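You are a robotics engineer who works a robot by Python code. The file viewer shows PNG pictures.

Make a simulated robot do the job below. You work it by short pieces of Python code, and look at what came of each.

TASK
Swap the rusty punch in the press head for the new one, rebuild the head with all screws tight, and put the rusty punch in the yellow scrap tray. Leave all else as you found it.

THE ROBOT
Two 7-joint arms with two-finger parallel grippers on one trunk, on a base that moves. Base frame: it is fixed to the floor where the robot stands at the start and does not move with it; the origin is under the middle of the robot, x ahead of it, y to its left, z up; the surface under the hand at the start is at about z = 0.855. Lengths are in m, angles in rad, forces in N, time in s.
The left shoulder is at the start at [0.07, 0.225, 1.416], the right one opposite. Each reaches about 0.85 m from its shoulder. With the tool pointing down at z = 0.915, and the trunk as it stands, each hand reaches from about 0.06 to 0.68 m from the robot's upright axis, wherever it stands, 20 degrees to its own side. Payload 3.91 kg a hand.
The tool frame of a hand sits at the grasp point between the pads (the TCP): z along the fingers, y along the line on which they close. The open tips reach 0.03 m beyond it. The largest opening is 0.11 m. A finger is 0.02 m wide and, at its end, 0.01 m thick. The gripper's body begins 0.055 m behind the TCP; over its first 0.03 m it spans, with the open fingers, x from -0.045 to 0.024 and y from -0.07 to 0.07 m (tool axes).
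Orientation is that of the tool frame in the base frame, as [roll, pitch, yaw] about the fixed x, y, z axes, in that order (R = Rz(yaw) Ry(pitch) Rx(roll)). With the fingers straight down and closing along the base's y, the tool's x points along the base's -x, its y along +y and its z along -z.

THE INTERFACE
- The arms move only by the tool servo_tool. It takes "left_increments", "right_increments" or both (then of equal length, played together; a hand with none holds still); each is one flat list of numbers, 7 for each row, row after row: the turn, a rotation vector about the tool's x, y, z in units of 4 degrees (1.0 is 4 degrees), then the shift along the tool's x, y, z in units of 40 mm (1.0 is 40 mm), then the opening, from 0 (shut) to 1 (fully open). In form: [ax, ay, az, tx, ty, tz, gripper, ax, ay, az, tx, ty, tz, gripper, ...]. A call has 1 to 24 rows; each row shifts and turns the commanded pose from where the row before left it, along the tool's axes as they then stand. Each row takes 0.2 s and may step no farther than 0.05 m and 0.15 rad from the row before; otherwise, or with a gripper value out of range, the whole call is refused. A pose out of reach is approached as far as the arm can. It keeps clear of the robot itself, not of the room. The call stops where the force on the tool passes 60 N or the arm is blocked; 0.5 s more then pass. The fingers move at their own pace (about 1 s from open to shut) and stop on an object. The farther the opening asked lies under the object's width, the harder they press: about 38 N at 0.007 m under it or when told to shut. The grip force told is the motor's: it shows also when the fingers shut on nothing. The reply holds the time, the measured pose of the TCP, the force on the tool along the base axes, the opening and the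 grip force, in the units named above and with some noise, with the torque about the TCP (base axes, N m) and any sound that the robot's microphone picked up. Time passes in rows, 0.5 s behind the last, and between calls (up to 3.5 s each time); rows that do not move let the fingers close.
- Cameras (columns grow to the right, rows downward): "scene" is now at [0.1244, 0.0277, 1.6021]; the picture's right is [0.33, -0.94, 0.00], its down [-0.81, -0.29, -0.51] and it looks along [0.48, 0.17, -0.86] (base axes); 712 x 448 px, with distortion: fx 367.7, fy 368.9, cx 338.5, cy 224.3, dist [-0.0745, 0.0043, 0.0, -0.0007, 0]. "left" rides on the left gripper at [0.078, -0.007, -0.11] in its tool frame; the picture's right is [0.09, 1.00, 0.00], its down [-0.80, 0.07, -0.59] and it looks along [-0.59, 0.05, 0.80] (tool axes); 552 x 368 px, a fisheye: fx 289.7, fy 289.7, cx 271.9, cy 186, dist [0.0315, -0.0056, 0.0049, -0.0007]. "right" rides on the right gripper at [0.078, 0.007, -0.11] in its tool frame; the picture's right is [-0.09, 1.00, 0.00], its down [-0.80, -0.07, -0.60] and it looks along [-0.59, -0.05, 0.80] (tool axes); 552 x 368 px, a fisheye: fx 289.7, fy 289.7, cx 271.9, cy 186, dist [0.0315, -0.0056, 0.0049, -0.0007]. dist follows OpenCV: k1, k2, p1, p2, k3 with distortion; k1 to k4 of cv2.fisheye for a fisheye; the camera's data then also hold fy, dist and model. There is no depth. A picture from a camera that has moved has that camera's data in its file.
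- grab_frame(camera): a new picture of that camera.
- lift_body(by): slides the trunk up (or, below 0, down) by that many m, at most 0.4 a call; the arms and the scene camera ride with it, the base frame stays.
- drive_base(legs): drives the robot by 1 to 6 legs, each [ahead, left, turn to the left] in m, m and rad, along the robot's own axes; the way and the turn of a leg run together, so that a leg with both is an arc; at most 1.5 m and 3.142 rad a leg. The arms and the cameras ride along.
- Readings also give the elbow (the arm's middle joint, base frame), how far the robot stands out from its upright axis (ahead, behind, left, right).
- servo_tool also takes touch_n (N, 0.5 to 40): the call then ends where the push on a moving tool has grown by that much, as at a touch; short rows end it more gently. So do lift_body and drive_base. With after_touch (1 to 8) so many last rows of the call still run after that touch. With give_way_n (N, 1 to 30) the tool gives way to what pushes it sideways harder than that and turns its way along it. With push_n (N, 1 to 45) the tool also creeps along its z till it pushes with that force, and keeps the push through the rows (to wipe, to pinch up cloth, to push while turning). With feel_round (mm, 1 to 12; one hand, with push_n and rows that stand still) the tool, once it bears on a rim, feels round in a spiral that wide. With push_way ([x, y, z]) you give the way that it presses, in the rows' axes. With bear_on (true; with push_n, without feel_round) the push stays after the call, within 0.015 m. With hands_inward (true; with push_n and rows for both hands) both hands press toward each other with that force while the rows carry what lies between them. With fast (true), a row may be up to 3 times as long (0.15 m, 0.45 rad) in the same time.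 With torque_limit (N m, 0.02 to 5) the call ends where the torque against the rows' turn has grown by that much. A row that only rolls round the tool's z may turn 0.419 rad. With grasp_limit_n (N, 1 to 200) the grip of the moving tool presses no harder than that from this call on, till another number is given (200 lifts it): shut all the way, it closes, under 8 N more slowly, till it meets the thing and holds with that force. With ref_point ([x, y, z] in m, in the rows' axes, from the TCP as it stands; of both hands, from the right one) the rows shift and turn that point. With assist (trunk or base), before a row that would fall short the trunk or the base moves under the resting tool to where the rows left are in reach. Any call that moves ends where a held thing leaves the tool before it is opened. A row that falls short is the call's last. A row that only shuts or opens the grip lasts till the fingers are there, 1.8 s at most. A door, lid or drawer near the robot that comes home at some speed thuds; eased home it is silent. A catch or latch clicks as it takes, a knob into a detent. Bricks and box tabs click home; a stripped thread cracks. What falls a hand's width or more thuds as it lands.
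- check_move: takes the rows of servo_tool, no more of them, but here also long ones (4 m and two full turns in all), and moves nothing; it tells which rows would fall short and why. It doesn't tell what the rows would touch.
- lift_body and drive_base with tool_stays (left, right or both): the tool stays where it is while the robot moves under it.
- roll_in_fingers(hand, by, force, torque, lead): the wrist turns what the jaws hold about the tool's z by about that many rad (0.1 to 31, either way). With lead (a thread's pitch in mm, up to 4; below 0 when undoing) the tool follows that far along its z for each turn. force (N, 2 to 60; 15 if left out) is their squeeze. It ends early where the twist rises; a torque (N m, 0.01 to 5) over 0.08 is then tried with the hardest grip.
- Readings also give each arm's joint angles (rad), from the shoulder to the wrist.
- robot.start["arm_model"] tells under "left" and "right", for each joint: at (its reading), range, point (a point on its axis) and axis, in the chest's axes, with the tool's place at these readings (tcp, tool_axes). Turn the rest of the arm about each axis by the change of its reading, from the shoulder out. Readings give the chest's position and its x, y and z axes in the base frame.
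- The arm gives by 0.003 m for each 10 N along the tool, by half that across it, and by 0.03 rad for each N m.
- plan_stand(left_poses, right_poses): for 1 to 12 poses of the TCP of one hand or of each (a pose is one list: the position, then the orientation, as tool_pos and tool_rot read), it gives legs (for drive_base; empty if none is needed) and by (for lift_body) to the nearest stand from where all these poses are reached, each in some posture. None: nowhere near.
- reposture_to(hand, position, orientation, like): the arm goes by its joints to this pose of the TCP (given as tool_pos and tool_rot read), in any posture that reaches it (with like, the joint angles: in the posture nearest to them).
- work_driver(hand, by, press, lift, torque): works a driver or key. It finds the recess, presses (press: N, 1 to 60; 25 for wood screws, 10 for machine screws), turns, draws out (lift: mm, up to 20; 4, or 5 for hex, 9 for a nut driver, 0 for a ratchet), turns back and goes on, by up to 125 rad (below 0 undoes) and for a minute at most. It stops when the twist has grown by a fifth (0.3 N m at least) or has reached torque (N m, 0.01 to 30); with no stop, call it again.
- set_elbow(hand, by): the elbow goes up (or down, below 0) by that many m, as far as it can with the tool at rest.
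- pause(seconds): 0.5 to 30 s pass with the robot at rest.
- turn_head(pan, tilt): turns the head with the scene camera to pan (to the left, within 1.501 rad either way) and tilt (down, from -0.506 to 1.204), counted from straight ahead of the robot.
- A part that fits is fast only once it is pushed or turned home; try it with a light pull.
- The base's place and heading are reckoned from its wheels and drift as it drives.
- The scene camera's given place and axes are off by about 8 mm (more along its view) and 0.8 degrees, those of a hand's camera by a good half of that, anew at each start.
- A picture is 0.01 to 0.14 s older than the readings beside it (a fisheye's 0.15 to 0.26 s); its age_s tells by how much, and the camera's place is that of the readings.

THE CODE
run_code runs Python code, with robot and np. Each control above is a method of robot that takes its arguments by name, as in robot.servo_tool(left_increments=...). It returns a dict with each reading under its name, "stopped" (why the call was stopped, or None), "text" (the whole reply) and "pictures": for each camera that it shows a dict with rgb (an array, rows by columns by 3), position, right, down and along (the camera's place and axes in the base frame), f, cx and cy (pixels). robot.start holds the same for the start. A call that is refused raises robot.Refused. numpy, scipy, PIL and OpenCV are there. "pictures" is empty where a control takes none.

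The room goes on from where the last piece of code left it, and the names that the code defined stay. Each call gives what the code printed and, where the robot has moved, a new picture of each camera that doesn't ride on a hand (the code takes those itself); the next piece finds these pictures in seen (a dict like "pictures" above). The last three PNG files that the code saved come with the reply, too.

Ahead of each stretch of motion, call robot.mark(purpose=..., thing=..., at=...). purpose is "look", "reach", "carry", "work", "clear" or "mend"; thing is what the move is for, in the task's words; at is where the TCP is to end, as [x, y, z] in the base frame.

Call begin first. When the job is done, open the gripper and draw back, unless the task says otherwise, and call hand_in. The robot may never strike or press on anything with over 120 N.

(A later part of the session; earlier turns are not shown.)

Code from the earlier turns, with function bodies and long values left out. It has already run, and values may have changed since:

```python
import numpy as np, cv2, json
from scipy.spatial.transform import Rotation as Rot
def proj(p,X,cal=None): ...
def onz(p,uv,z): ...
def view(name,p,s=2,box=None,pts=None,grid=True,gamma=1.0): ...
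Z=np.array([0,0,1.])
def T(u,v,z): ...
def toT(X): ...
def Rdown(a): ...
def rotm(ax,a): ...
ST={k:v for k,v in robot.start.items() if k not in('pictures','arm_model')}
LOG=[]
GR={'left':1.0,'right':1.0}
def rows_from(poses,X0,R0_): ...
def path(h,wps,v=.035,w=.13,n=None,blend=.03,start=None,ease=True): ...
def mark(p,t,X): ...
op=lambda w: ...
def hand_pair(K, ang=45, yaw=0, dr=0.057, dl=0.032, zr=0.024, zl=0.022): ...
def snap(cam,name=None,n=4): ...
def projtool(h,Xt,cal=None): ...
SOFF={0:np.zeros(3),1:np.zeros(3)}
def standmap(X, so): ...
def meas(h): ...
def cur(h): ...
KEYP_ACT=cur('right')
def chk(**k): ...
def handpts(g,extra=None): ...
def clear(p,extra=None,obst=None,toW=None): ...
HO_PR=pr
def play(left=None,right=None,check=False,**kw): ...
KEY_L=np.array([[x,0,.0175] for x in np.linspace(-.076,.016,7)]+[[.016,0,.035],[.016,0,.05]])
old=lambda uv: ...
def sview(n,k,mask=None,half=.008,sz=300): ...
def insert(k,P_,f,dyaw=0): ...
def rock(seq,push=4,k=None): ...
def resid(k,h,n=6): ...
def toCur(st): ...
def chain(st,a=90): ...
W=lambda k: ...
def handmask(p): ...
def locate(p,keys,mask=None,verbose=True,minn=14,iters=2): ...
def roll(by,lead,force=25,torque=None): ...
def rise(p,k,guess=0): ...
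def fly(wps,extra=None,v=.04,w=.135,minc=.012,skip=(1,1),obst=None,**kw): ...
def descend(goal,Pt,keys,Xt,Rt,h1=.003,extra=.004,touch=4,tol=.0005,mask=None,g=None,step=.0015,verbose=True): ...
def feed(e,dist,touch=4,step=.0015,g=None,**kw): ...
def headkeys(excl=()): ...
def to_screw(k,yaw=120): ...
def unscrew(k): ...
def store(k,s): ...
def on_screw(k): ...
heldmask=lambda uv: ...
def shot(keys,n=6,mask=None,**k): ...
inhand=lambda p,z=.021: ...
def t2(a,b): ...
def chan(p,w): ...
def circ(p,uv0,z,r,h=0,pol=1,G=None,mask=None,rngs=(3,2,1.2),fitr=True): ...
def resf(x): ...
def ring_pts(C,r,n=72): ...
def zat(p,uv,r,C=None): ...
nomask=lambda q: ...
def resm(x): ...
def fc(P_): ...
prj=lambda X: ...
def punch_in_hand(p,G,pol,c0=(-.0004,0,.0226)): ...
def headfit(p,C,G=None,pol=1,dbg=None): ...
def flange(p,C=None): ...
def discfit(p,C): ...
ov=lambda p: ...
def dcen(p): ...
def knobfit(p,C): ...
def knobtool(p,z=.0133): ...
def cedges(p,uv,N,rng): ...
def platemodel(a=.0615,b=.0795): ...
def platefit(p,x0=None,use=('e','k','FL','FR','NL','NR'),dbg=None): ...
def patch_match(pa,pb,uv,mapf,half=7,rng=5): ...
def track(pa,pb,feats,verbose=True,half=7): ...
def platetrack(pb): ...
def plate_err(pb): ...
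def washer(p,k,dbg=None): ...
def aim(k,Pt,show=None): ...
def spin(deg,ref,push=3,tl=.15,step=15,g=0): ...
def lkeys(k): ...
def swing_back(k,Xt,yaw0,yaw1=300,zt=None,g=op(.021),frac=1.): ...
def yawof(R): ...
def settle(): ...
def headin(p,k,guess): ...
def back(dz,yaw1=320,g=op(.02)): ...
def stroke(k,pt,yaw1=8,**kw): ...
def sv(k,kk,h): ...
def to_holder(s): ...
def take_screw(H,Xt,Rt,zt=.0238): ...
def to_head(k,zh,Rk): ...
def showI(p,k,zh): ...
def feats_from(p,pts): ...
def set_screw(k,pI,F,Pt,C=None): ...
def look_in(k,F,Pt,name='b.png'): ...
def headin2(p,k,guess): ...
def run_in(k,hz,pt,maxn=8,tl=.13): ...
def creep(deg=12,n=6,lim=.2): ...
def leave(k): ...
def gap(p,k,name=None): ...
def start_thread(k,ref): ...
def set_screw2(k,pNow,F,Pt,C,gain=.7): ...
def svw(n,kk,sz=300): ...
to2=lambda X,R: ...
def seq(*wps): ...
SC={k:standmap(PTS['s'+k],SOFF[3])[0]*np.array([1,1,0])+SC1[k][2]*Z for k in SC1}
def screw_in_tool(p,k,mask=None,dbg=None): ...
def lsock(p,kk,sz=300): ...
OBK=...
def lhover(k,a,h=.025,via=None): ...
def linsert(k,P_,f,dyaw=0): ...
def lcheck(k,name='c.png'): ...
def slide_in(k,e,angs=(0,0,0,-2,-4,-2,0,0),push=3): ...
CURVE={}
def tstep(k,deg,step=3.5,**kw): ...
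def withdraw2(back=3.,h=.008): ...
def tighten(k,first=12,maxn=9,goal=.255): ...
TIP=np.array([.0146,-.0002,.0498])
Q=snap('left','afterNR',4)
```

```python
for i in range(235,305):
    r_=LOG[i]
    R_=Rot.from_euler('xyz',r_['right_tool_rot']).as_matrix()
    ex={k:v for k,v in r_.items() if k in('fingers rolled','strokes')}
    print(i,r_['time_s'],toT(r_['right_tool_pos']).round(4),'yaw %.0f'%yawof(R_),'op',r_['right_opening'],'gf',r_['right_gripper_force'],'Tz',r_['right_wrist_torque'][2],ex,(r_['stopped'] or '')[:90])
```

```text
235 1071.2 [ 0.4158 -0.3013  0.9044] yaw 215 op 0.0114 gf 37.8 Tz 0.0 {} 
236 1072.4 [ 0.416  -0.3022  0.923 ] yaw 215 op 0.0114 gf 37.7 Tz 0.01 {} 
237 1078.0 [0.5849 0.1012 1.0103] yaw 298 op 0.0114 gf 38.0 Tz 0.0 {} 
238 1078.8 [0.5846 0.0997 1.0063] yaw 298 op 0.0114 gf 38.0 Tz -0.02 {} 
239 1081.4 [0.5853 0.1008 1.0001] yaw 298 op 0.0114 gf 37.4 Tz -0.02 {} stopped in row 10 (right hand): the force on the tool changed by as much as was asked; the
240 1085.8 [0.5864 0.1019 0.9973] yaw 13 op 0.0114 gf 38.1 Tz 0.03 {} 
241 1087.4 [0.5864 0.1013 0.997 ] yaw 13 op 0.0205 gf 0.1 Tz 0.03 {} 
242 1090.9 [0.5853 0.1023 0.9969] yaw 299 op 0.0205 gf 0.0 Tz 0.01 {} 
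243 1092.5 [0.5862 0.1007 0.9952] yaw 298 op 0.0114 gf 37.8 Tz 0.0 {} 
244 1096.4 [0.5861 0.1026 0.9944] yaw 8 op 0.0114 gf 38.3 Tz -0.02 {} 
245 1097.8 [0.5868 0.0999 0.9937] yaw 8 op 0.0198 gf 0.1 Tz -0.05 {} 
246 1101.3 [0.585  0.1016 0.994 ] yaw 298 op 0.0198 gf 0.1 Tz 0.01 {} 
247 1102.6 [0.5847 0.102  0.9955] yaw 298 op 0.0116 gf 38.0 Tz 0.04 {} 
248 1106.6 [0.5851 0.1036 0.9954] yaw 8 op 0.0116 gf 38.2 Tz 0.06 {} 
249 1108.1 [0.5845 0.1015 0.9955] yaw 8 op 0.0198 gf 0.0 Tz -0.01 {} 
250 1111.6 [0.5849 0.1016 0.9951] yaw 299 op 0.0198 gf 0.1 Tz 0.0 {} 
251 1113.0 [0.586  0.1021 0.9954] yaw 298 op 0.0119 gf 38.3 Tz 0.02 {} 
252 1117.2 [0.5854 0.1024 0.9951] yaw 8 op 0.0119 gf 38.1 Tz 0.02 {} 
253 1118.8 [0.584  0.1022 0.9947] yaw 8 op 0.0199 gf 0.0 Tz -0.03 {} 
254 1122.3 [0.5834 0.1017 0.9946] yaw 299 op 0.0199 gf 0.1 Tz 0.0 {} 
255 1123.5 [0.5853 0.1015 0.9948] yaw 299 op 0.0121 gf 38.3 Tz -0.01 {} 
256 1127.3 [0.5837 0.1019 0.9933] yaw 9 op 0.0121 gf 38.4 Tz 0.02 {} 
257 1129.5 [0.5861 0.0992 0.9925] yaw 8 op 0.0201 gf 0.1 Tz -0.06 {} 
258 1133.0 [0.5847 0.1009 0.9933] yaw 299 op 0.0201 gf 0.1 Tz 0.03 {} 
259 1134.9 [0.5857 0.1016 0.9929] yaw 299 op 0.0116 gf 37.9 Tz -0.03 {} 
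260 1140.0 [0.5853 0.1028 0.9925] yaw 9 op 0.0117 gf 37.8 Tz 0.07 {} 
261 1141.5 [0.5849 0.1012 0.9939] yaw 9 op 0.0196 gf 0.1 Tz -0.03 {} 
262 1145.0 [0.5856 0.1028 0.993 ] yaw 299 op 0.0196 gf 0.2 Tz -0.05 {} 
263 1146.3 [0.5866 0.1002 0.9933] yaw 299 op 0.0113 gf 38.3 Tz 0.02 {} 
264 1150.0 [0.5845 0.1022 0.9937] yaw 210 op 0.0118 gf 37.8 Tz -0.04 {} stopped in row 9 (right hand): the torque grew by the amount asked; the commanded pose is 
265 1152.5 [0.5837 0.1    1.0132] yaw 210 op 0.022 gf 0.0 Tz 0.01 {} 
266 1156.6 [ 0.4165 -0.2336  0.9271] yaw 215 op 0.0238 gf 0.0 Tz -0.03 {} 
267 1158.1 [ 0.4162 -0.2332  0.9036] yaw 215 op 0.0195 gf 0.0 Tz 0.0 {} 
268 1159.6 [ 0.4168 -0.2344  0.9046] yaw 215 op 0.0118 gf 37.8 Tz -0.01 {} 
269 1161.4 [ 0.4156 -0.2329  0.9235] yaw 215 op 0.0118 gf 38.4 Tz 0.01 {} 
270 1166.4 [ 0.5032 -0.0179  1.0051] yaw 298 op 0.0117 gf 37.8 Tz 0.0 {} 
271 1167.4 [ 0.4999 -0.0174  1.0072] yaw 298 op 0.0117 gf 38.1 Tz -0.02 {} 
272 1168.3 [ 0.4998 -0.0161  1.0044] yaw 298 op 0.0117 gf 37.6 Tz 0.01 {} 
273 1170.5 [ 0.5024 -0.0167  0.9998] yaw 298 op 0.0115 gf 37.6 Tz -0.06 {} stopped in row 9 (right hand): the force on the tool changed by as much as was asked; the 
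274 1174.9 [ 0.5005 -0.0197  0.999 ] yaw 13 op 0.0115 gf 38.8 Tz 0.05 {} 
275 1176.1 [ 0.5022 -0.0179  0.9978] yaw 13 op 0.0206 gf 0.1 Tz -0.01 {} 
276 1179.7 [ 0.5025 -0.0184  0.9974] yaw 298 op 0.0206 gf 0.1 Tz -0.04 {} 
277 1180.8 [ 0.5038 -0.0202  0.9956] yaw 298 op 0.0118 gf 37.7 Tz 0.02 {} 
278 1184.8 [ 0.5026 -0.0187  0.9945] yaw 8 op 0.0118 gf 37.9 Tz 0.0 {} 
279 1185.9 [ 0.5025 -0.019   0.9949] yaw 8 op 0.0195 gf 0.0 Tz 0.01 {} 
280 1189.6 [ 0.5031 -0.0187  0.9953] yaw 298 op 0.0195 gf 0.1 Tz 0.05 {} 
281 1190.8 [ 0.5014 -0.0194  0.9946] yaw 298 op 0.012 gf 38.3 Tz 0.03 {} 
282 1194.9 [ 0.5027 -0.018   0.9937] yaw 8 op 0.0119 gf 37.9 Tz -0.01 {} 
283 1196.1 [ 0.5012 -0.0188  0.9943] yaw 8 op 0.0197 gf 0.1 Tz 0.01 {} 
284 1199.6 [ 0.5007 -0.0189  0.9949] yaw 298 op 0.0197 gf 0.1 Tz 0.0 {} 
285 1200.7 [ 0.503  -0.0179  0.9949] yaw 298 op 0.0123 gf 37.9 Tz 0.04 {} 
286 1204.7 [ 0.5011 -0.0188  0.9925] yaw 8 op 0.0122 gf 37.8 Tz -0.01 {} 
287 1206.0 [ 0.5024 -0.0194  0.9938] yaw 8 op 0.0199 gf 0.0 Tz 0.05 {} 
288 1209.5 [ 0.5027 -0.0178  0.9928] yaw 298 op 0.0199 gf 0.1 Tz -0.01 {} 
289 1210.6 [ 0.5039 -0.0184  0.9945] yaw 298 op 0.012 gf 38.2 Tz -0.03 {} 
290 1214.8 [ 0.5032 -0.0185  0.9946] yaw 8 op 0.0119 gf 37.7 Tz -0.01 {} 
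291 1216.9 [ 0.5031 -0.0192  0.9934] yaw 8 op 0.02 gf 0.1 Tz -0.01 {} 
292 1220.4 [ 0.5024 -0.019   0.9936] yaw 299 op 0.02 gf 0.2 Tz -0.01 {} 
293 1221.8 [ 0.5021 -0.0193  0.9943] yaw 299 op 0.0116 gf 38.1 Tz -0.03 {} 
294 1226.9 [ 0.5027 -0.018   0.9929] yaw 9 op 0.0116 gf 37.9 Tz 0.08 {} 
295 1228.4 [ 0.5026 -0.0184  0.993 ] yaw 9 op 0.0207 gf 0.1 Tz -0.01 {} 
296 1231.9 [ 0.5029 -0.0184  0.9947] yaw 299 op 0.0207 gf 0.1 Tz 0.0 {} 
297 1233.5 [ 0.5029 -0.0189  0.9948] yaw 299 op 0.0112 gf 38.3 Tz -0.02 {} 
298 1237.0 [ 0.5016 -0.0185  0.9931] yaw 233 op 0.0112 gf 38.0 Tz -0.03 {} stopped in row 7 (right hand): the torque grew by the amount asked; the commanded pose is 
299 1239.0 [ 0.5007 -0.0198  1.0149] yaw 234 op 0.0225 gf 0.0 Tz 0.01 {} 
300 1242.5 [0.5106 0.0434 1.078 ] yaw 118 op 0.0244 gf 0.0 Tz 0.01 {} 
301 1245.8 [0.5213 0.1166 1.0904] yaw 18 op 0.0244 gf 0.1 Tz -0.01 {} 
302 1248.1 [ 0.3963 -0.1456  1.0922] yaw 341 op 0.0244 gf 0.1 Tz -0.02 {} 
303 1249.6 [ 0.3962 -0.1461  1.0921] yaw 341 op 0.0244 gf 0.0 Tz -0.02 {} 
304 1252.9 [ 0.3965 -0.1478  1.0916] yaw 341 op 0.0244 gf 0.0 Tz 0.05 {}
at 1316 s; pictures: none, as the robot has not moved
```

```python
for i in range(165,235):
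    r_=LOG[i]
    R_=Rot.from_euler('xyz',r_['right_tool_rot']).as_matrix()
    ex={k:v for k,v in r_.items() if k in('fingers rolled','strokes')}
    print(i,r_['time_s'],toT(r_['right_tool_pos']).round(4),'yaw %.0f'%yawof(R_),'op',r_['right_opening'],'gf',r_['right_gripper_force'],'Tz',r_['right_wrist_torque'][2],ex,(r_['stopped'] or '')[:70])
```

```text
165 845.8 [ 0.5856 -0.0178  1.0003] yaw 300 op 0.0177 gf 0.0 Tz -0.03 {} 
166 910.4 [ 0.5851 -0.0189  0.9964] yaw 324 op 0.0202 gf 0.1 Tz 0.01 {'fingers rolled': 14.678, 'strokes': 10} 
167 910.9 [ 0.585  -0.0188  0.9963] yaw 324 op 0.0202 gf 0.1 Tz 0.04 {} 
168 912.2 [ 0.5858 -0.0178  0.996 ] yaw 320 op 0.0121 gf 20.5 Tz 0.0 {} 
169 912.8 [ 0.5859 -0.018   0.996 ] yaw 318 op 0.0121 gf 20.3 Tz -0.01 {} 
170 913.7 [ 0.5864 -0.0192  0.9968] yaw 318 op 0.0203 gf 0.1 Tz 0.01 {} 
171 917.2 [ 0.5874 -0.0174  0.9965] yaw 238 op 0.0203 gf 0.0 Tz 0.01 {} 
172 919.1 [ 0.5857 -0.0174  0.9981] yaw 238 op 0.0106 gf 23.4 Tz -0.05 {} 
173 923.1 [ 0.5859 -0.0176  0.9965] yaw 8 op 0.0106 gf 23.4 Tz 0.01 {} 
174 924.3 [ 0.5858 -0.0178  0.9964] yaw 8 op 0.0195 gf 0.0 Tz -0.02 {} 
175 927.8 [ 0.5868 -0.0197  0.9958] yaw 298 op 0.0195 gf 0.0 Tz 0.03 {} 
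176 929.1 [ 0.5864 -0.018   0.9971] yaw 298 op 0.0106 gf 23.3 Tz -0.02 {} 
177 932.7 [ 0.5861 -0.0171  0.9953] yaw 148 op 0.0106 gf 23.0 Tz 0.0 {} 
178 936.5 [ 0.5865 -0.0175  0.9949] yaw 8 op 0.0106 gf 23.3 Tz 0.01 {} 
179 938.7 [ 0.5868 -0.0157  0.9971] yaw 8 op 0.0198 gf 0.0 Tz 0.03 {} 
180 942.2 [ 0.5862 -0.0168  0.9947] yaw 298 op 0.0198 gf 0.0 Tz -0.03 {} 
181 943.5 [ 0.5856 -0.0194  0.9961] yaw 298 op 0.0107 gf 23.5 Tz 0.03 {} 
182 947.9 [ 0.5853 -0.0192  0.9957] yaw 148 op 0.0107 gf 23.2 Tz 0.1 {} 
183 952.5 [ 0.5843 -0.0175  0.9953] yaw 8 op 0.0114 gf 22.1 Tz 0.09 {} 
184 954.0 [ 0.5841 -0.0167  0.9944] yaw 8 op 0.0202 gf 0.0 Tz -0.03 {} 
185 957.5 [ 0.5855 -0.0186  0.9954] yaw 298 op 0.0202 gf 0.0 Tz 0.01 {} 
186 959.1 [ 0.5861 -0.0184  0.9944] yaw 298 op 0.0121 gf 21.2 Tz 0.05 {} 
187 963.6 [ 0.5859 -0.0169  0.9952] yaw 148 op 0.0119 gf 23.3 Tz -0.01 {} 
188 964.7 [ 0.5857 -0.0166  0.9952] yaw 131 op 0.0108 gf 19.7 Tz 0.08 {} stopped in row 4 (right hand): the torque grew by the amount asked; th
189 966.8 [ 0.5845 -0.0149  1.0194] yaw 131 op 0.0216 gf 0.0 Tz 0.0 {} 
190 970.6 [ 0.415  -0.1687  0.9244] yaw 215 op 0.0239 gf 0.0 Tz -0.04 {} 
191 972.2 [ 0.4135 -0.1692  0.9063] yaw 215 op 0.0198 gf 0.1 Tz 0.02 {} 
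192 973.5 [ 0.4127 -0.1688  0.9069] yaw 215 op 0.0114 gf 38.2 Tz 0.0 {} 
193 974.7 [ 0.4141 -0.1682  0.9255] yaw 215 op 0.0114 gf 37.8 Tz 0.01 {} 
194 979.7 [0.5027 0.103  1.0113] yaw 298 op 0.0114 gf 37.9 Tz -0.02 {} 
195 980.5 [0.5012 0.1012 1.0079] yaw 298 op 0.0114 gf 37.6 Tz 0.0 {} 
196 983.0 [0.5015 0.1011 1.0008] yaw 298 op 0.0114 gf 38.2 Tz 0.01 {} stopped in row 10 (right hand): the force on the tool changed by as mu
197 984.5 [0.5001 0.1012 0.9996] yaw 298 op 0.0114 gf 37.6 Tz 0.0 {} 
198 985.4 [0.5002 0.1012 0.9996] yaw 298 op 0.0114 gf 38.2 Tz 0.0 {} 
199 989.8 [0.5009 0.1013 0.9995] yaw 18 op 0.0114 gf 37.5 Tz 0.04 {} 
200 991.0 [0.5012 0.1017 0.9972] yaw 18 op 0.0203 gf 0.0 Tz -0.01 {} 
201 994.5 [0.5001 0.1021 0.9977] yaw 298 op 0.0203 gf 0.0 Tz 0.01 {} 
202 995.9 [0.5003 0.1018 0.9975] yaw 298 op 0.012 gf 37.7 Tz 0.0 {} 
203 999.9 [0.5011 0.1014 0.9974] yaw 8 op 0.0119 gf 37.4 Tz 0.04 {} 
204 1001.4 [0.5009 0.1015 0.9979] yaw 8 op 0.0199 gf 0.0 Tz -0.02 {} 
205 1005.1 [0.5008 0.1005 0.9955] yaw 298 op 0.0199 gf 0.1 Tz 0.0 {} 
206 1006.3 [0.5008 0.1006 0.995 ] yaw 298 op 0.0118 gf 38.3 Tz 0.0 {} 
207 1010.3 [0.5005 0.101  0.9958] yaw 8 op 0.0118 gf 37.6 Tz 0.04 {} 
208 1012.6 [0.4998 0.1005 0.9956] yaw 8 op 0.0201 gf 0.1 Tz -0.01 {} 
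209 1016.1 [0.4987 0.1028 0.9948] yaw 298 op 0.0201 gf 0.1 Tz 0.02 {} 
210 1017.7 [0.5007 0.1003 0.9949] yaw 298 op 0.0124 gf 37.8 Tz -0.03 {} 
211 1021.7 [0.5004 0.1014 0.9949] yaw 8 op 0.0123 gf 38.1 Tz -0.03 {} 
212 1023.0 [0.5017 0.1021 0.9961] yaw 9 op 0.0199 gf 0.0 Tz -0.01 {} 
213 1026.9 [0.5013 0.1001 0.9958] yaw 298 op 0.0199 gf 0.1 Tz -0.01 {} 
214 1028.8 [0.502  0.1023 0.9917] yaw 298 op 0.0116 gf 38.1 Tz 0.0 {} 
215 1032.7 [0.5006 0.1019 0.9926] yaw 8 op 0.0116 gf 38.1 Tz 0.02 {} 
216 1034.1 [0.4989 0.1022 0.9949] yaw 9 op 0.0199 gf 0.1 Tz -0.01 {} 
217 1037.7 [0.5017 0.1028 0.9952] yaw 298 op 0.0199 gf 0.0 Tz 0.03 {} 
218 1039.4 [0.5009 0.1026 0.9938] yaw 298 op 0.0115 gf 38.1 Tz -0.02 {} 
219 1043.3 [0.5006 0.101  0.9923] yaw 9 op 0.0115 gf 38.1 Tz 0.1 {} 
220 1044.4 [0.5009 0.1001 0.991 ] yaw 9 op 0.0203 gf 0.1 Tz -0.01 {} 
221 1047.9 [0.5008 0.1003 0.9922] yaw 299 op 0.0203 gf 0.2 Tz -0.03 {} 
222 1049.2 [0.5017 0.1013 0.9933] yaw 299 op 0.0118 gf 37.8 Tz 0.04 {} 
223 1052.1 [0.5003 0.1004 0.9917] yaw 238 op 0.0118 gf 37.4 Tz -0.03 {} stopped in row 7 (right hand): the torque grew by the amount asked; th
224 1053.1 [0.5003 0.1007 0.9917] yaw 225 op 0.0121 gf 37.8 Tz 0.02 {} 
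225 1054.2 [0.5002 0.1015 0.9934] yaw 211 op 0.0122 gf 38.5 Tz 0.0 {} 
226 1055.3 [0.5017 0.1015 0.9918] yaw 197 op 0.0119 gf 38.4 Tz 0.02 {} 
227 1056.2 [0.4998 0.1002 0.9922] yaw 183 op 0.0117 gf 38.2 Tz -0.04 {} 
228 1057.1 [0.5    0.101  0.9922] yaw 169 op 0.0112 gf 37.4 Tz 0.09 {} 
229 1057.9 [0.5008 0.1022 0.9923] yaw 154 op 0.0116 gf 38.7 Tz 0.12 {} 
230 1058.6 [0.5003 0.1015 0.9921] yaw 139 op 0.0119 gf 38.0 Tz 0.14 {} 
231 1061.1 [0.4999 0.1004 1.0144] yaw 139 op 0.022 gf 0.0 Tz 0.0 {} 
232 1065.8 [ 0.4124 -0.3004  0.9308] yaw 215 op 0.0242 gf 0.0 Tz 0.02 {} 
233 1067.4 [ 0.4144 -0.3017  0.9044] yaw 215 op 0.0201 gf 0.0 Tz -0.02 {} 
234 1068.8 [ 0.4156 -0.3026  0.9028] yaw 215 op 0.0175 gf 38.0 Tz 0.02 {}
at 1316 s; pictures: none, as the robot has not moved
```

```python
print({k:toT(v).round(4) for k,v in SC.items()})
(Xr,Rr),(Xl,Rl)=hand_pair(np.array([.33,.16,1.04]),ang=42,dr=.060,dl=.015,zr=.0245,zl=.0175)
X,R=cur('left')
print(toT(X),yawof(R),toT(Xl),toT(Xr))
Rmid=Rdown(262)
pl=path('left',[(X+.022*Z,R,0),(T(.43,.035,1.075),Rmid@rotm([1,0,0],0),0),(Xl,Rl,0)],v=.04,w=.135)
print(len(pl),chk(left=pl))
for sgn in (1,-1):
    print(sgn,np.degrees(Rot.from_matrix((Rmid@rotm([1,0,0],sgn*.3)).T@Rl).magnitude()))
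print(clear(pl[2:],KEY_L,OBK))
Xc,Rc=cur('right'); print(toT(Xc),np.degrees(Rot.from_matrix(Rc.T@Rr).magnitude()))
```

```text
{'NR': array([ 0.5022, -0.0164,  0.9685]), 'NL': array([0.5014, 0.1032, 0.9684]), 'FR': array([ 0.5858, -0.0157,  0.9682]), 'FL': array([0.5849, 0.1038, 0.9681])}
[ 0.4864 -0.0172  1.0217] 175.46362714109017 [0.3834 0.0446 1.0517] [0.4156 0.0016 1.0582]
26 (True, 'check 26 rows: every row is in reach')
1 82.95384375223318
-1 98.19866187864709
{'head': (0.029, 0), 'knob': (0.054, 1)}
[ 0.3962 -0.1461  1.0921] 0.9580652415198516
at 1316 s; pictures: scene
```

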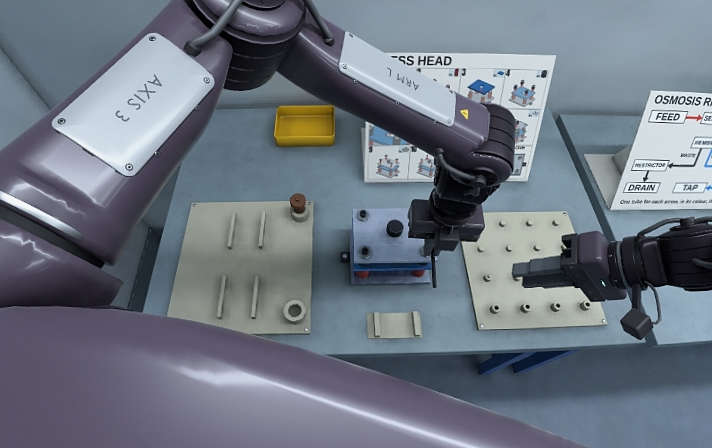

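```python
from scipy.spatial import cKDTree
def hh(pl,pr,el=None,er=None):
    out=[]
    for (Xa,Ra,ga),(Xb,Rb2,gb) in zip(pl,pr):
        A=Xa+handpts(ga,el)@Ra.T; B=Xb+handpts(gb,er)@Rb2.T
        out.append(cKDTree(A).query(B)[0].min())
    return np.array(out)
X,R=cur('left')
R1=Rot.from_rotvec(Rot.from_matrix(R.T@Rdown(255)).as_rotvec()*.06).as_matrix()
pl=path('left',[(X+.02*Z,R,0),(T(.43,.035,1.072),Rdown(255)@rotm([1,0,0],.25),0),(Xl,Rl,0)],v=.04,w=.145,blend=.012)
print(len(pl))
Xpre=Xr-.045*Rr[:,2]
pr_=path('right',[(Xpre,Rr,op(.022))],n=9)
Xc,Rc=cur('right')
n=len(pl); pr=[(Xc,Rc,GR['right'])]*(n-9)+pr_
print(hh(pl,pr,KEY_L).round(3))
print(chk(left=pl,right=pr),clear(pl[1:],KEY_L,OBK))
print([ (toT(q[0]).round(3),round(yawof(q[1]))) for q in pl[:5]])
```

```text
24
[0.036 0.039 0.041 0.046 0.052 0.06  0.068 0.078 0.078 0.076 0.076 0.076 0.075 0.076 0.078 0.078 0.071 0.062 0.054 0.05  0.047 0.043 0.036 0.034]
(True, 'check 24 rows: every row is in reach') {'head': (0.024, 0), 'knob': (0.054, 1)}
[(array([ 0.486, -0.017,  1.031]), 175), (array([ 0.484, -0.015,  1.043]), 179), (array([ 0.478, -0.01 ,  1.046]), 187), (array([ 0.473, -0.004,  1.049]), 195), (array([0.467, 0.001, 1.052]), 203)]
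at 1316 s; pictures: scene
```

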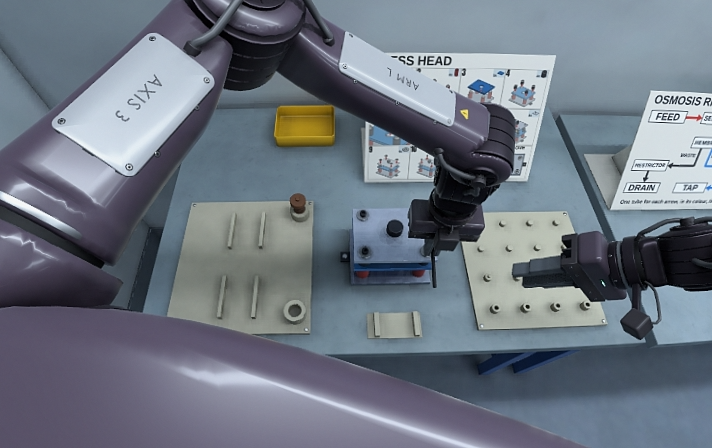

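```python
mark('carry','hex key',Xl)
r=play(left=pl,right=pr,quiet=True); print(r['stopped'])
settle()
for h in('left','right'): print(h,toT(meas(h)[0]).round(4),toT(cur(h)[0]).round(4),ST[h+'_force'],ST[h+'_opening'])
QR=snap('right','ho2R',5); QL=snap('left','ho2L',5)
Xm,Rm=meas('left')
kl=np.array([[x,-.0002,.0175] for x in np.linspace(.0146,-.076,19)]+[[.0146,-.0002,z] for z in np.linspace(.0175,.0498,7)])
KW=Xm+kl@Rm.T
view('a.png',QR,3,(120,0,440,240),pts=np.vstack([proj(QR,KW),projtool('right',np.array([[x,0,.0245+.045] for x in(-.01,0,.01)]))]),gamma=.7)
view('b.png',QL,3,(120,0,440,240),pts=proj(QL,KW),gamma=.7)
```

```text
None
left [0.383  0.0443 1.0502] [0.3834 0.0446 1.0513] [-0.3, -0.6, -0.1] 0.0047
right [ 0.4054 -0.0261  1.0897] [ 0.4054 -0.0265  1.0907] [0.1, -0.2, -0.5] 0.0223
at 1323 s; pictures: scene, a.png, b.png
```

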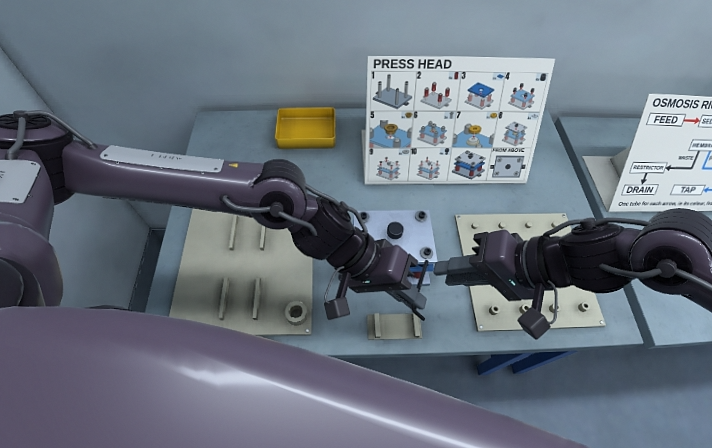

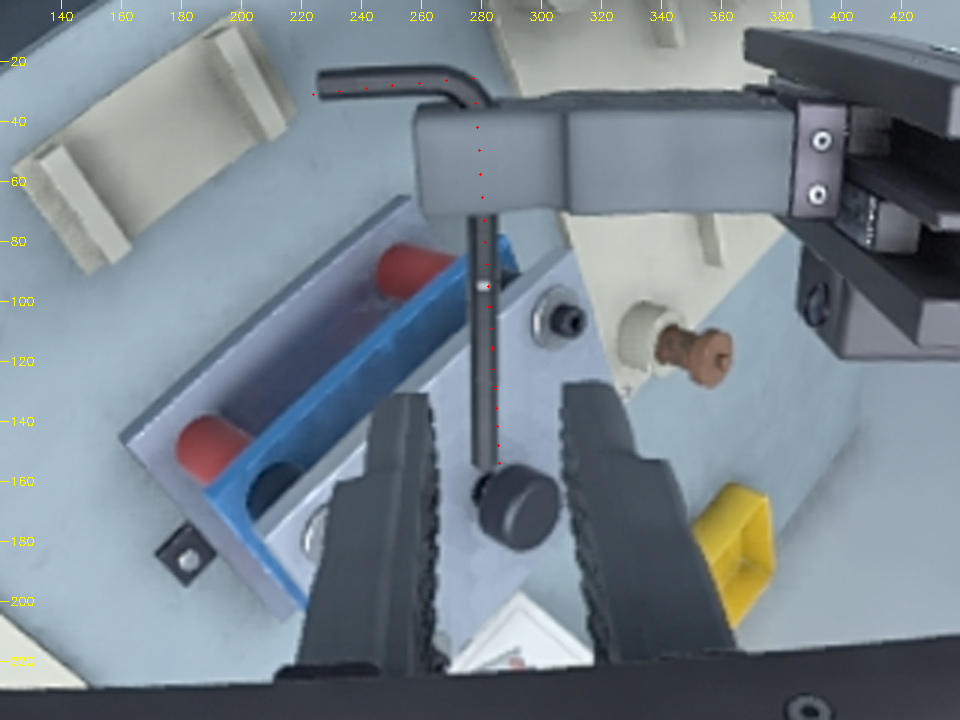

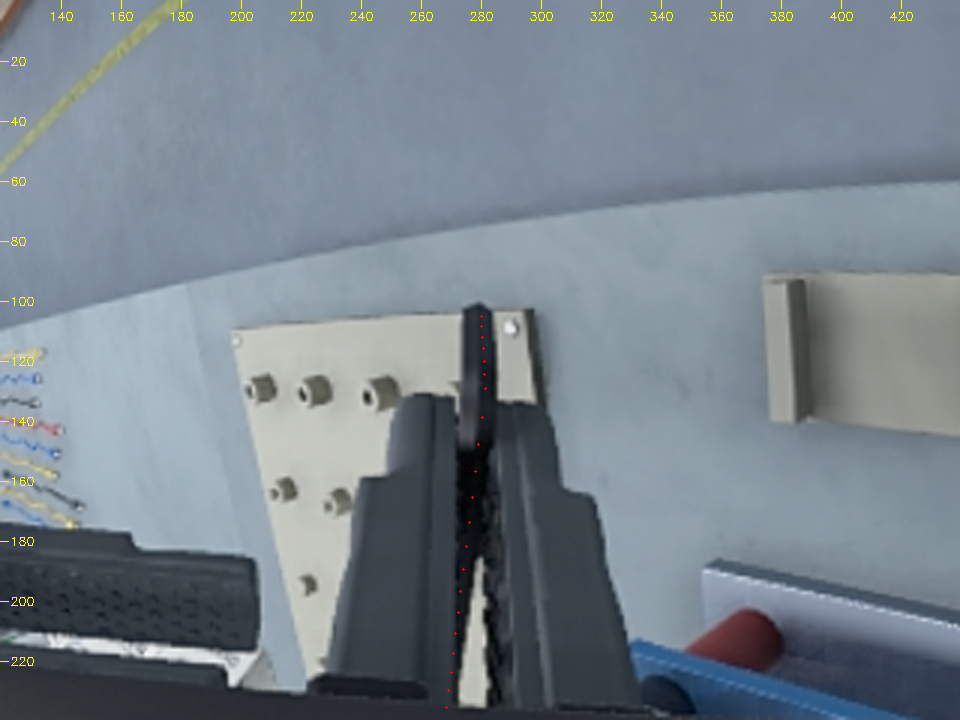

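```python
Xc,Rc=cur('right')
Rg=Rc@rotm([0,0,1],np.radians(2.7)); Xg=Xc+Rc@np.array([0,-.002,.045])
mark('reach','hex key',Xg)
p=path('right',[(Xc+Rc@np.array([0,-.002,.02]),Rg,op(.02)),(Xg,Rg,op(.016))],v=.012,blend=.008)
p+=[(Xg,Rg,op(.016))]
r=play(right=p,quiet=True); print(r['stopped'])
QR=snap('right','ho2R2',4)
print(toT(meas('right')[0]).round(4),toT(Xg).round(4),ST['right_force'],ST['left_force'])
view('a.png',QR,4,(180,0,380,220),pts=projtool('right',np.array([[x,0,.0245] for x in np.linspace(-.03,.0605,12)]+[[.0605,y,.0245] for y in(-.01,-.02,-.0323)])),gamma=.7)
```

```text
None
[0.4148 0.0003 1.0566] [0.4152 0.0004 1.0559] [0.2, 0.0, 0.7] [0.2, 0.6, -0.5]
at 1324 s; pictures: scene, a.png
```

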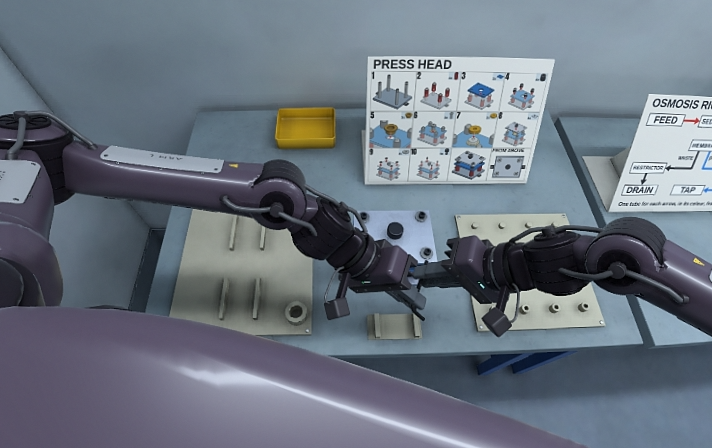

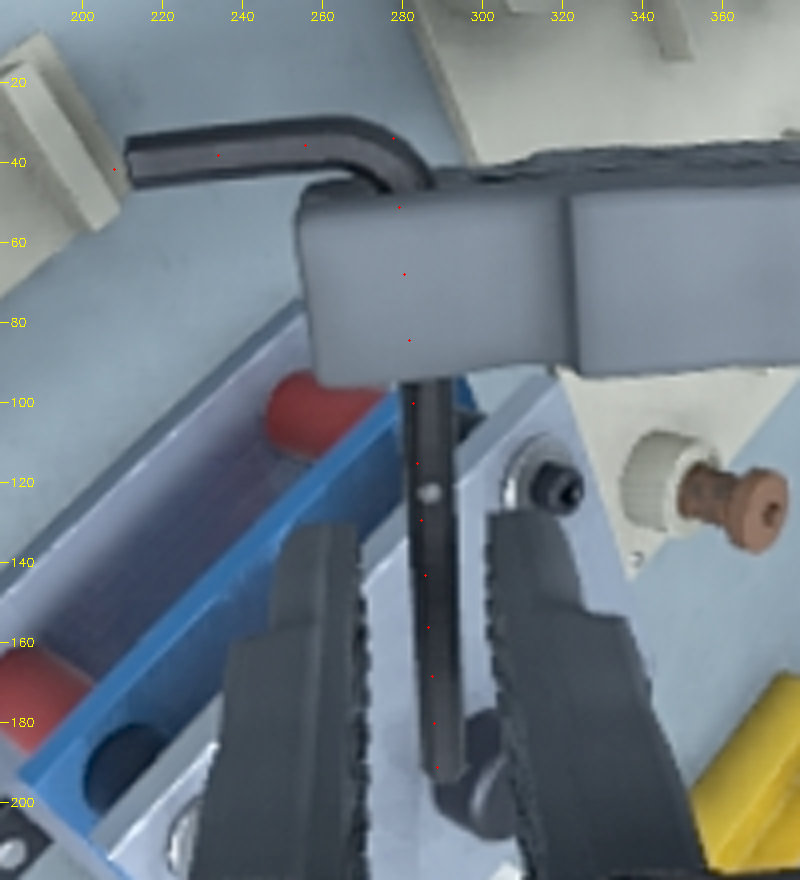

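```python
Xc,Rc=cur('right'); Xg=Xc+Rc@np.array([0,.001,0])
r=play(right=[(Xg,Rc,op(.008)),(Xg,Rc,0),(Xg,Rc,0),(Xg,Rc,0)],quiet=True,free=False)
print(r['stopped'],ST['right_opening'],ST['right_gripper_force'],ST['right_force'],ST['left_force'],ST['left_opening'])
QR=snap('right','ho2R3',4)
view('a.png',QR,4,(180,0,380,220),pts=projtool('right',np.array([[x,0,.0245] for x in np.linspace(-.03,.0605,12)]+[[.0605,y,.0245] for y in(-.01,-.02,-.0323)])),gamma=.7)
S=snap('scene','trayS',6)
view('b.png',S,8,(255,90,355,165),gamma=.8)
```

```text
None 0.0057 38.3 [-0.4, 0.9, 0.6] [0.4, -0.2, -0.4] 0.0047
at 1326 s; pictures: scene, a.png, b.png
```

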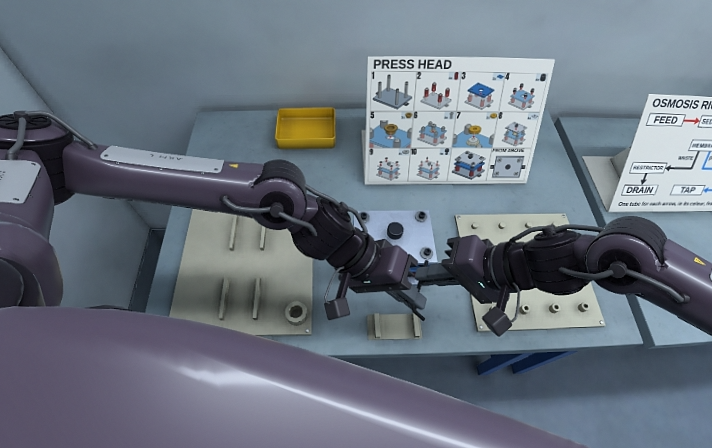

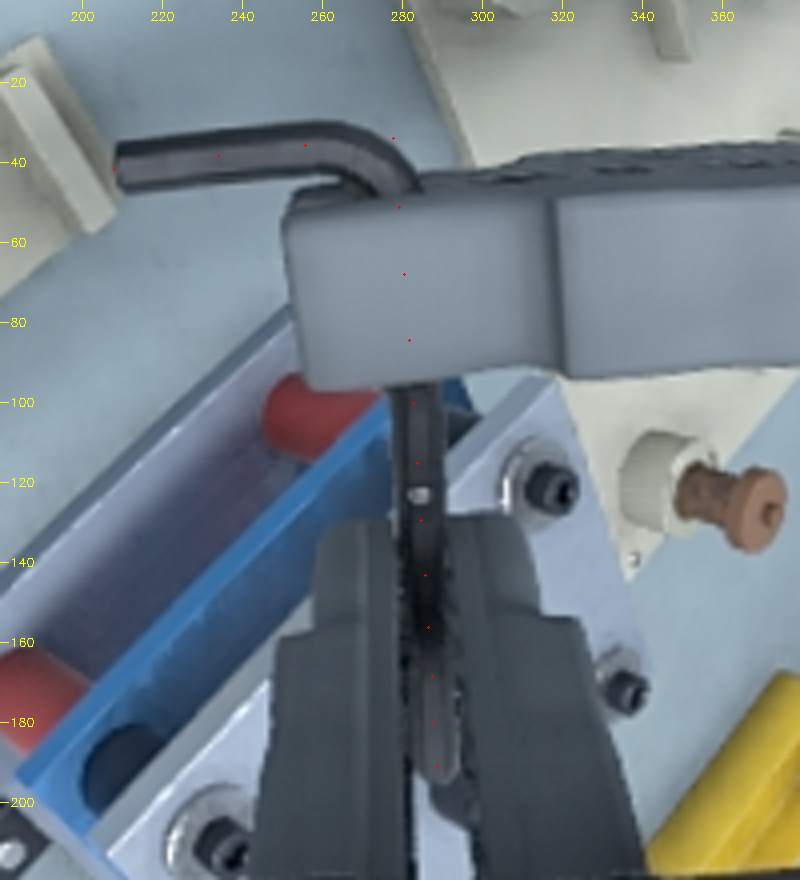

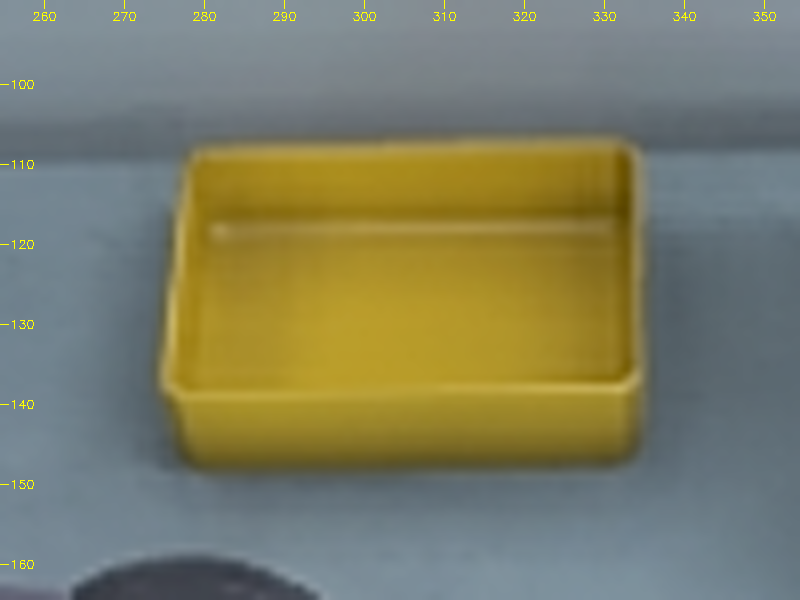

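```python
bot=[(277.5,148.3),(334,147.3)]
print('bottom near',[toT(onz(S,p,.853)).round(4) for p in bot])
for z in(.885,.89,.895,.90,.905):
    print(z,[toT(onz(S,p,z)).round(3) for p in[(274.5,139.3),(335,137.7),(335,107),(278,108.3)]])
print('floor far edge',[toT(onz(S,p,.856)).round(3) for p in[(281,117.5),(331,116.8)]])
print('ring',toT(W('ring')), 'keyp',toT(standmap(KEYP_ACT[0],SOFF[3])[0]),yawof(KEYP_ACT[1]))
pts=np.array([W(k) for k in('kFR','kFL','kNL','kNR','ring','bNL','bNR','mLNR','mLFR','mRNL')])
view('b.png',S,4,(260,180,500,360),pts=proj(S,pts),gamma=.8)
print(ST['chest position'],ST['robot x, y, heading'],ST['stands out'])
```

```text
bottom near [array([0.8714, 0.317 , 0.853 ]), array([0.8731, 0.1636, 0.853 ])]
0.885 [array([0.874, 0.321, 0.885]), array([0.878, 0.161, 0.885]), array([0.995, 0.16 , 0.885]), array([0.992, 0.321, 0.885])]
0.89 [array([0.869, 0.319, 0.89 ]), array([0.873, 0.161, 0.89 ]), array([0.989, 0.16 , 0.89 ]), array([0.987, 0.32 , 0.89 ])]
0.895 [array([0.865, 0.318, 0.895]), array([0.868, 0.16 , 0.895]), array([0.984, 0.16 , 0.895]), array([0.981, 0.319, 0.895])]
0.9 [array([0.86 , 0.317, 0.9  ]), array([0.863, 0.16 , 0.9  ]), array([0.978, 0.16 , 0.9  ]), array([0.975, 0.317, 0.9  ])]
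0.905 [array([0.855, 0.316, 0.905]), array([0.858, 0.16 , 0.905]), array([0.973, 0.16 , 0.905]), array([0.97 , 0.316, 0.905])]
floor far edge [array([0.986, 0.316, 0.856]), array([0.987, 0.172, 0.856])]
ring [0.6514 0.2432 0.8817] keyp [0.3747 0.059  0.8926] 90.57564438270931
[0.0061, 0.1822, 1.4177] [0.0042, 0.1843, 0.01] [0.442, 0.265, 0.507, 0.524]
at 1326 s; pictures: b.png
```

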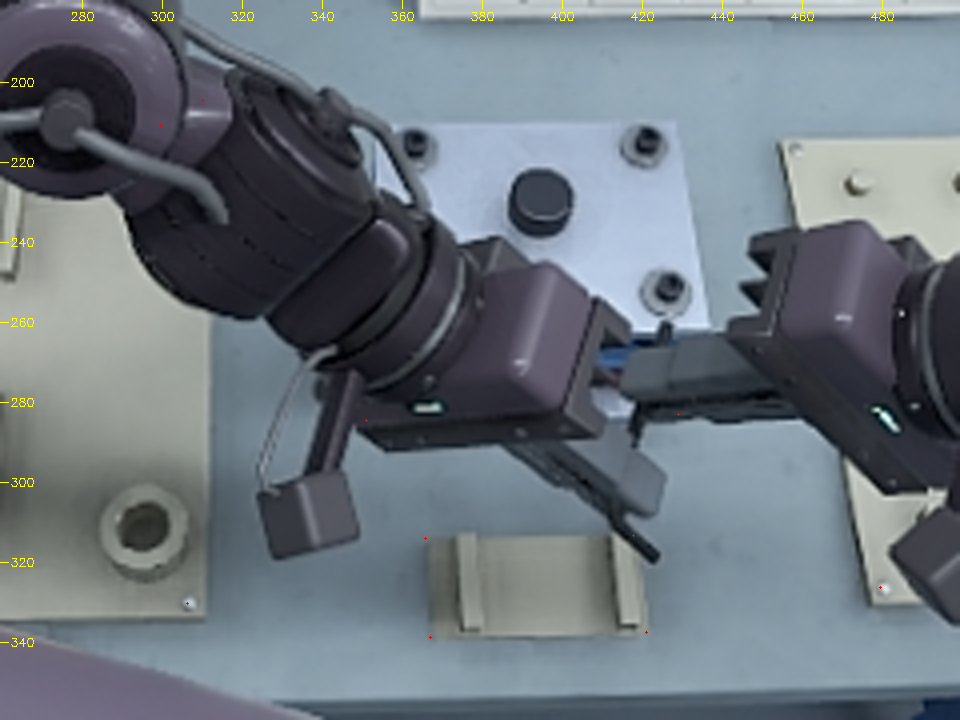

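```python
def Rtilt(dirdeg,tilt):  # camera on the far/upper side; dirdeg: heading in bench frame
    return Rdown(180+dirdeg)@rotm([0,1,0],np.radians(tilt))
print(toT(Rtilt(-10,45)[:,2]).round(2),toT(Rtilt(-10,45)[:,0]).round(2))
def pose6(X,R): return [float(a) for a in X]+[float(a) for a in Rot.from_matrix(R).as_euler('xyz')]
for tl in(30,35,40,45,50,55):
    R_=Rtilt(-12,tl); Hc=T(.912,.248,.876); X_=Hc-.022*R_[:,2]
    r=robot.plan_stand(left_poses=[pose6(X_,R_)])
    print(tl,toT(X_).round(3),{k:r[k] for k in r if k in('legs','by')})
```

```text
[ 0.7  -0.12 -0.71] [ 0.7  -0.12  0.71]
30 [0.901 0.25  0.895] {'legs': [[0.15, 0.0, 0.0]], 'by': -0.1}
35 [0.9   0.251 0.894] {'legs': [[0.15, 0.0, 0.0]], 'by': -0.1}
40 [0.898 0.251 0.893] {'legs': [[0.15, 0.0, 0.0]], 'by': -0.1}
45 [0.897 0.251 0.892] {'legs': [[0.075, 0.0, 0.0]], 'by': -0.2}
50 [0.896 0.252 0.89 ] {'legs': [[0.075, 0.0, 0.0]], 'by': -0.2}
55 [0.894 0.252 0.889] {'legs': [[0.075, 0.0, 0.0]], 'by': -0.2}
at 1326 s; pictures: scene
```

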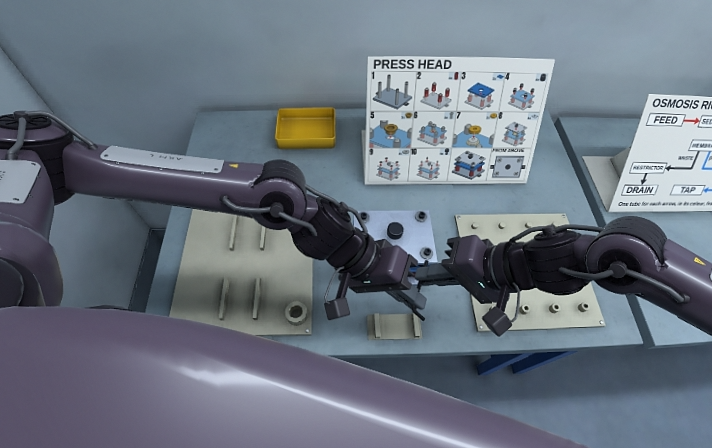

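```python
am=robot.start['arm_model']['left']; print(am)
Xc,Rc=cur('left')
def chk1(wps):
    rows=rows_from([(X,R,.3) for X,R in wps],*cur('left'))
    return robot.check_move(left_increments=rows)['text']
for dz in(0,.1,.15,.2,.25,.3):
    for tl in(35,45,55):
        R_=Rtilt(-12,tl); Hc=T(.912,.248,.876); X_=Hc-.022*R_[:,2]+dz*Z
        t=chk1([(T(.5,.18,1.08),Rdown(260)),(T(.65,.243,1.0+dz),Rdown(168)),(X_,R_)])
        print(dz,tl,t[:200].replace('\n',' | '))
```

```text
{'at': [1.13795, 1.21615, -1.27461, 1.59575, -1.46014, -0.15062, 1.92039], 'range': [[-1.15192, 2.96706], [-0.40143, 2.56563], [-2.56563, 2.56563], [0.03491, 2.51327], [-1.46608, 1.46608], [-2.00713, 2.00713], [-3.00197, 3.00197]], 'point': [[0.065, 0.152, 0.0007], [0.065, 0.222, 0.0009], [0.0935, 0.3064, -0.0119], [0.1785, 0.4968, -0.0441], [0.45, 0.4141, -0.0769], [0.4466, 0.4038, -0.1511], [0.4469, 0.404, -0.2061]], 'axis': [[0.0, -1.0, -0.0021], [0.4162, -0.0019, 0.9093], [-0.3158, -0.938, 0.1426], [-0.1492, -0.0993, -0.9838], [-0.3391, -0.9295, 0.1453], [-0.9396, 0.3421, -0.0043], [-0.0057, -0.003, 1.0]], 'slides': [False, False, False, False, False, False, False], 'tcp': [0.4477, 0.4044, -0.3411], 'tool_axes': [[-1.0, -0.0004, -0.0057], [-0.0004, 1.0, 0.003], [0.0057, 0.003, -1.0]]}
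0 35 left hand would fall short: row 3 (row 3: joint 3 at its end (1 is at the shoulder); short by 0.045 m and 0.087 rad; the last pose is in reach with the trunk moved by -0.2 m; with assist the robot loo
0 45 left hand would fall short: row 3 (row 3: the arm is stretched; short by 0.028 m and 0.07 rad; the last pose is in reach with the trunk moved by -0.15 m; with assist the robot looks for a place from w
0 55 left hand would fall short: row 3 (row 3: the arm is stretched; short by 0.021 m and 0.07 rad; the last pose is in reach with the trunk moved by -0.15 m; with assist the robot looks for a place from w
0.1 35 every row is in reach
0.1 45 every row is in reach
0.1 55 every row is in reach
0.15 35 every row is in reach
0.15 45 every row is in reach
0.15 55 every row is in reach
0.2 35 every row is in reach
0.2 45 every row is in reach
0.2 55 every row is in reach
0.25 35 every row is in reach
0.25 45 every row is in reach
0.25 55 every row is in reach
0.3 35 every row is in reach
0.3 45 every row is in reach
0.3 55 every row is in reach
at 1326 s; pictures: scene
```

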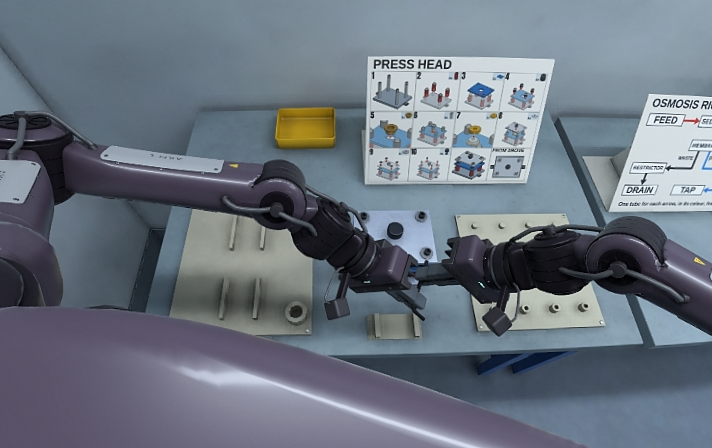

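```python
print([(toT(q[0]).round(3).tolist(),round(yawof(q[1]))) for q in HO_PR[::3]])
Xc,Rc=cur('left'); Xr0,Rr0=cur('right')
KEY_R=np.array([[x,0,.0245] for x in np.linspace(-.031,.0605,12)]+[[.0605,y,.0245] for y in(-.01,-.02,-.0323)])
KP=standmap(KEYP_ACT[0],SOFF[3])[0]; KR=Rdown(90.6-.4)
PH=W('ring').copy(); PH[2]=1.115
pl=[(Xc,Rc,op(.02))]*3+path('left',[(Xc-.05*Rc[:,2],Rc,op(.024)),(T(.50,.20,1.125),Rdown(262),op(.04)),(PH,Rdown(170),op(.05))],v=.04,w=.14,blend=.02)
GRl=GR['left']
pl=[(X,R,max(g,op(.02))) for X,R,g in pl]
pr=[(Xr0,Rr0,0)]*8+path('right',[(T(.385,.035,1.0),Rdown(55)@rotm([1,0,0],.12),0),(KP+.035*Z,KR,0)],v=.035,w=.13,blend=.03)
n=max(len(pl),len(pr)); print(len(pl),len(pr))
pl+= [pl[-1]]*(n-len(pl)); pr+=[pr[-1]]*(n-len(pr))
print(hh(pl,pr,None,KEY_R).round(3))
print(chk(left=pl,right=pr)); print(clear(pl,None,OBK),clear(pr,KEY_R,OBK))
for s in(1,-1): print(s,np.degrees(Rot.from_matrix((Rdown(55)@rotm([1,0,0],s*.12)).T@Rr0).magnitude()))
```

```text
[([0.375, 0.06, 0.9], 91), ([0.373, 0.048, 0.944], 81), ([0.37, 0.029, 0.97], 66), ([0.373, 0.016, 0.994], 48), ([0.384, 0.01, 1.014], 22), ([0.398, 0.007, 1.033], 2), ([0.411, 0.003, 1.052], 345)]
29 27
[0.012 0.012 0.012 0.01  0.027 0.038 0.046 0.057 0.068 0.08  0.083 0.087 0.086 0.086 0.09  0.093 0.101 0.115 0.135 0.153 0.16  0.163 0.167 0.171 0.174 0.179
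 0.185 0.191 0.193]
(True, 'check 29 rows: every row is in reach')
{} {'head': (0.035, 26)}
1 89.80732623147692
-1 84.00574322874598
at 1326 s; pictures: scene
```

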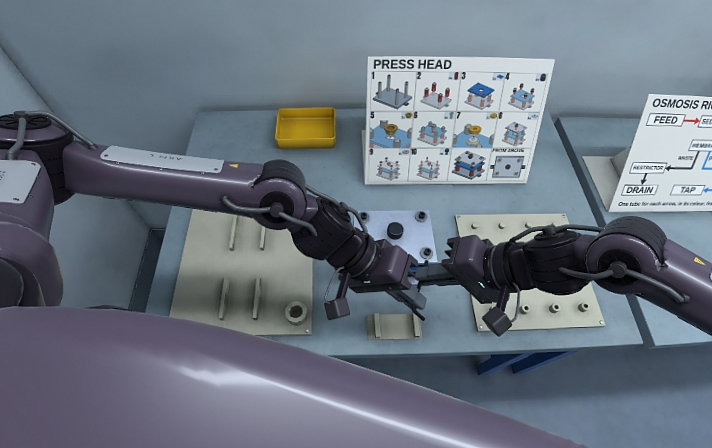

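```python
Xc,Rc=cur('left'); Xr0,Rr0=cur('right')
mark('clear','hex key',Xc-.05*Rc[:,2])
r=play(left=[(Xc,Rc,op(.02))],quiet=True,free=False); print(ST['left_opening'],ST['right_opening'],ST['right_force'])
assert ST['left_opening']>.015 and ST['right_opening']>.004
pl=path('left',[(Xc-.05*Rc[:,2],Rc,op(.024)),(T(.50,.20,1.125),Rdown(262),op(.04)),(PH,Rdown(170),op(.05))],v=.04,w=.145,blend=.02)
pr=[(Xr0,Rr0,0)]*5+path('right',[(T(.38,.03,.995),Rdown(52)@rotm([1,0,0],-.15),0),(KP+.03*Z,KR,0)],v=.035,w=.13,blend=.03)
n=max(len(pl),len(pr)); pl+= [pl[-1]]*(n-len(pl)); pr+=[pr[-1]]*(n-len(pr))
d=hh(pl,pr,None,KEY_R); ok=chk(left=pl,right=pr); print(n,d.round(3),ok,clear(pr,KEY_R,OBK))
assert ok[0] and d[2:].min()>.02
mark('carry','hex key',KP+.03*Z)
r=play(left=pl,right=pr,quiet=True); print(r['stopped'])
settle()
for h in('left','right'): print(h,toT(meas(h)[0]).round(4),toT(cur(h)[0]).round(4),ST[h+'_force'],ST[h+'_opening'])
QR=snap('right','restR',5); QL=snap('left','punchL',5)
pts=np.array([W(k) for k in('kFR','kFL','kNL','kNR','kL','kS','rl1','rr1','rr2','rr3')])
view('a.png',QR,3,(130,0,450,240),pts=np.vstack([proj(QR,pts),projtool('right',KEY_R)]),gamma=.7)
view('b.png',QL,2,pts=proj(QL,np.vstack([ring_pts(W('ring')+(.919-.8817)*Z,.0177,16),T(.87,.32,.89),T(.873,.161,.89),T(.989,.16,.89),T(.987,.32,.89)])),gamma=.8)
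```

```text
0.0199 0.0057 [0.0, -0.8, -0.3]
26 [0.011 0.027 0.038 0.046 0.056 0.068 0.081 0.086 0.092 0.095 0.096 0.101 0.107 0.114 0.125 0.141 0.156 0.156 0.153 0.153 0.158 0.167 0.178 0.186 0.192 0.194] (True, 'check 26 rows: every row is in reach') {'head': (0.032, 21)}
None
left [0.6516 0.2446 1.1133] [0.6515 0.2436 1.1146] [-0.4, -0.2, 0.6] 0.0496
right [0.3754 0.0596 0.9224] [0.3748 0.0591 0.9226] [0.6, -1.0, 0.3] 0.0057
at 1335 s; pictures: scene, a.png, b.png
```

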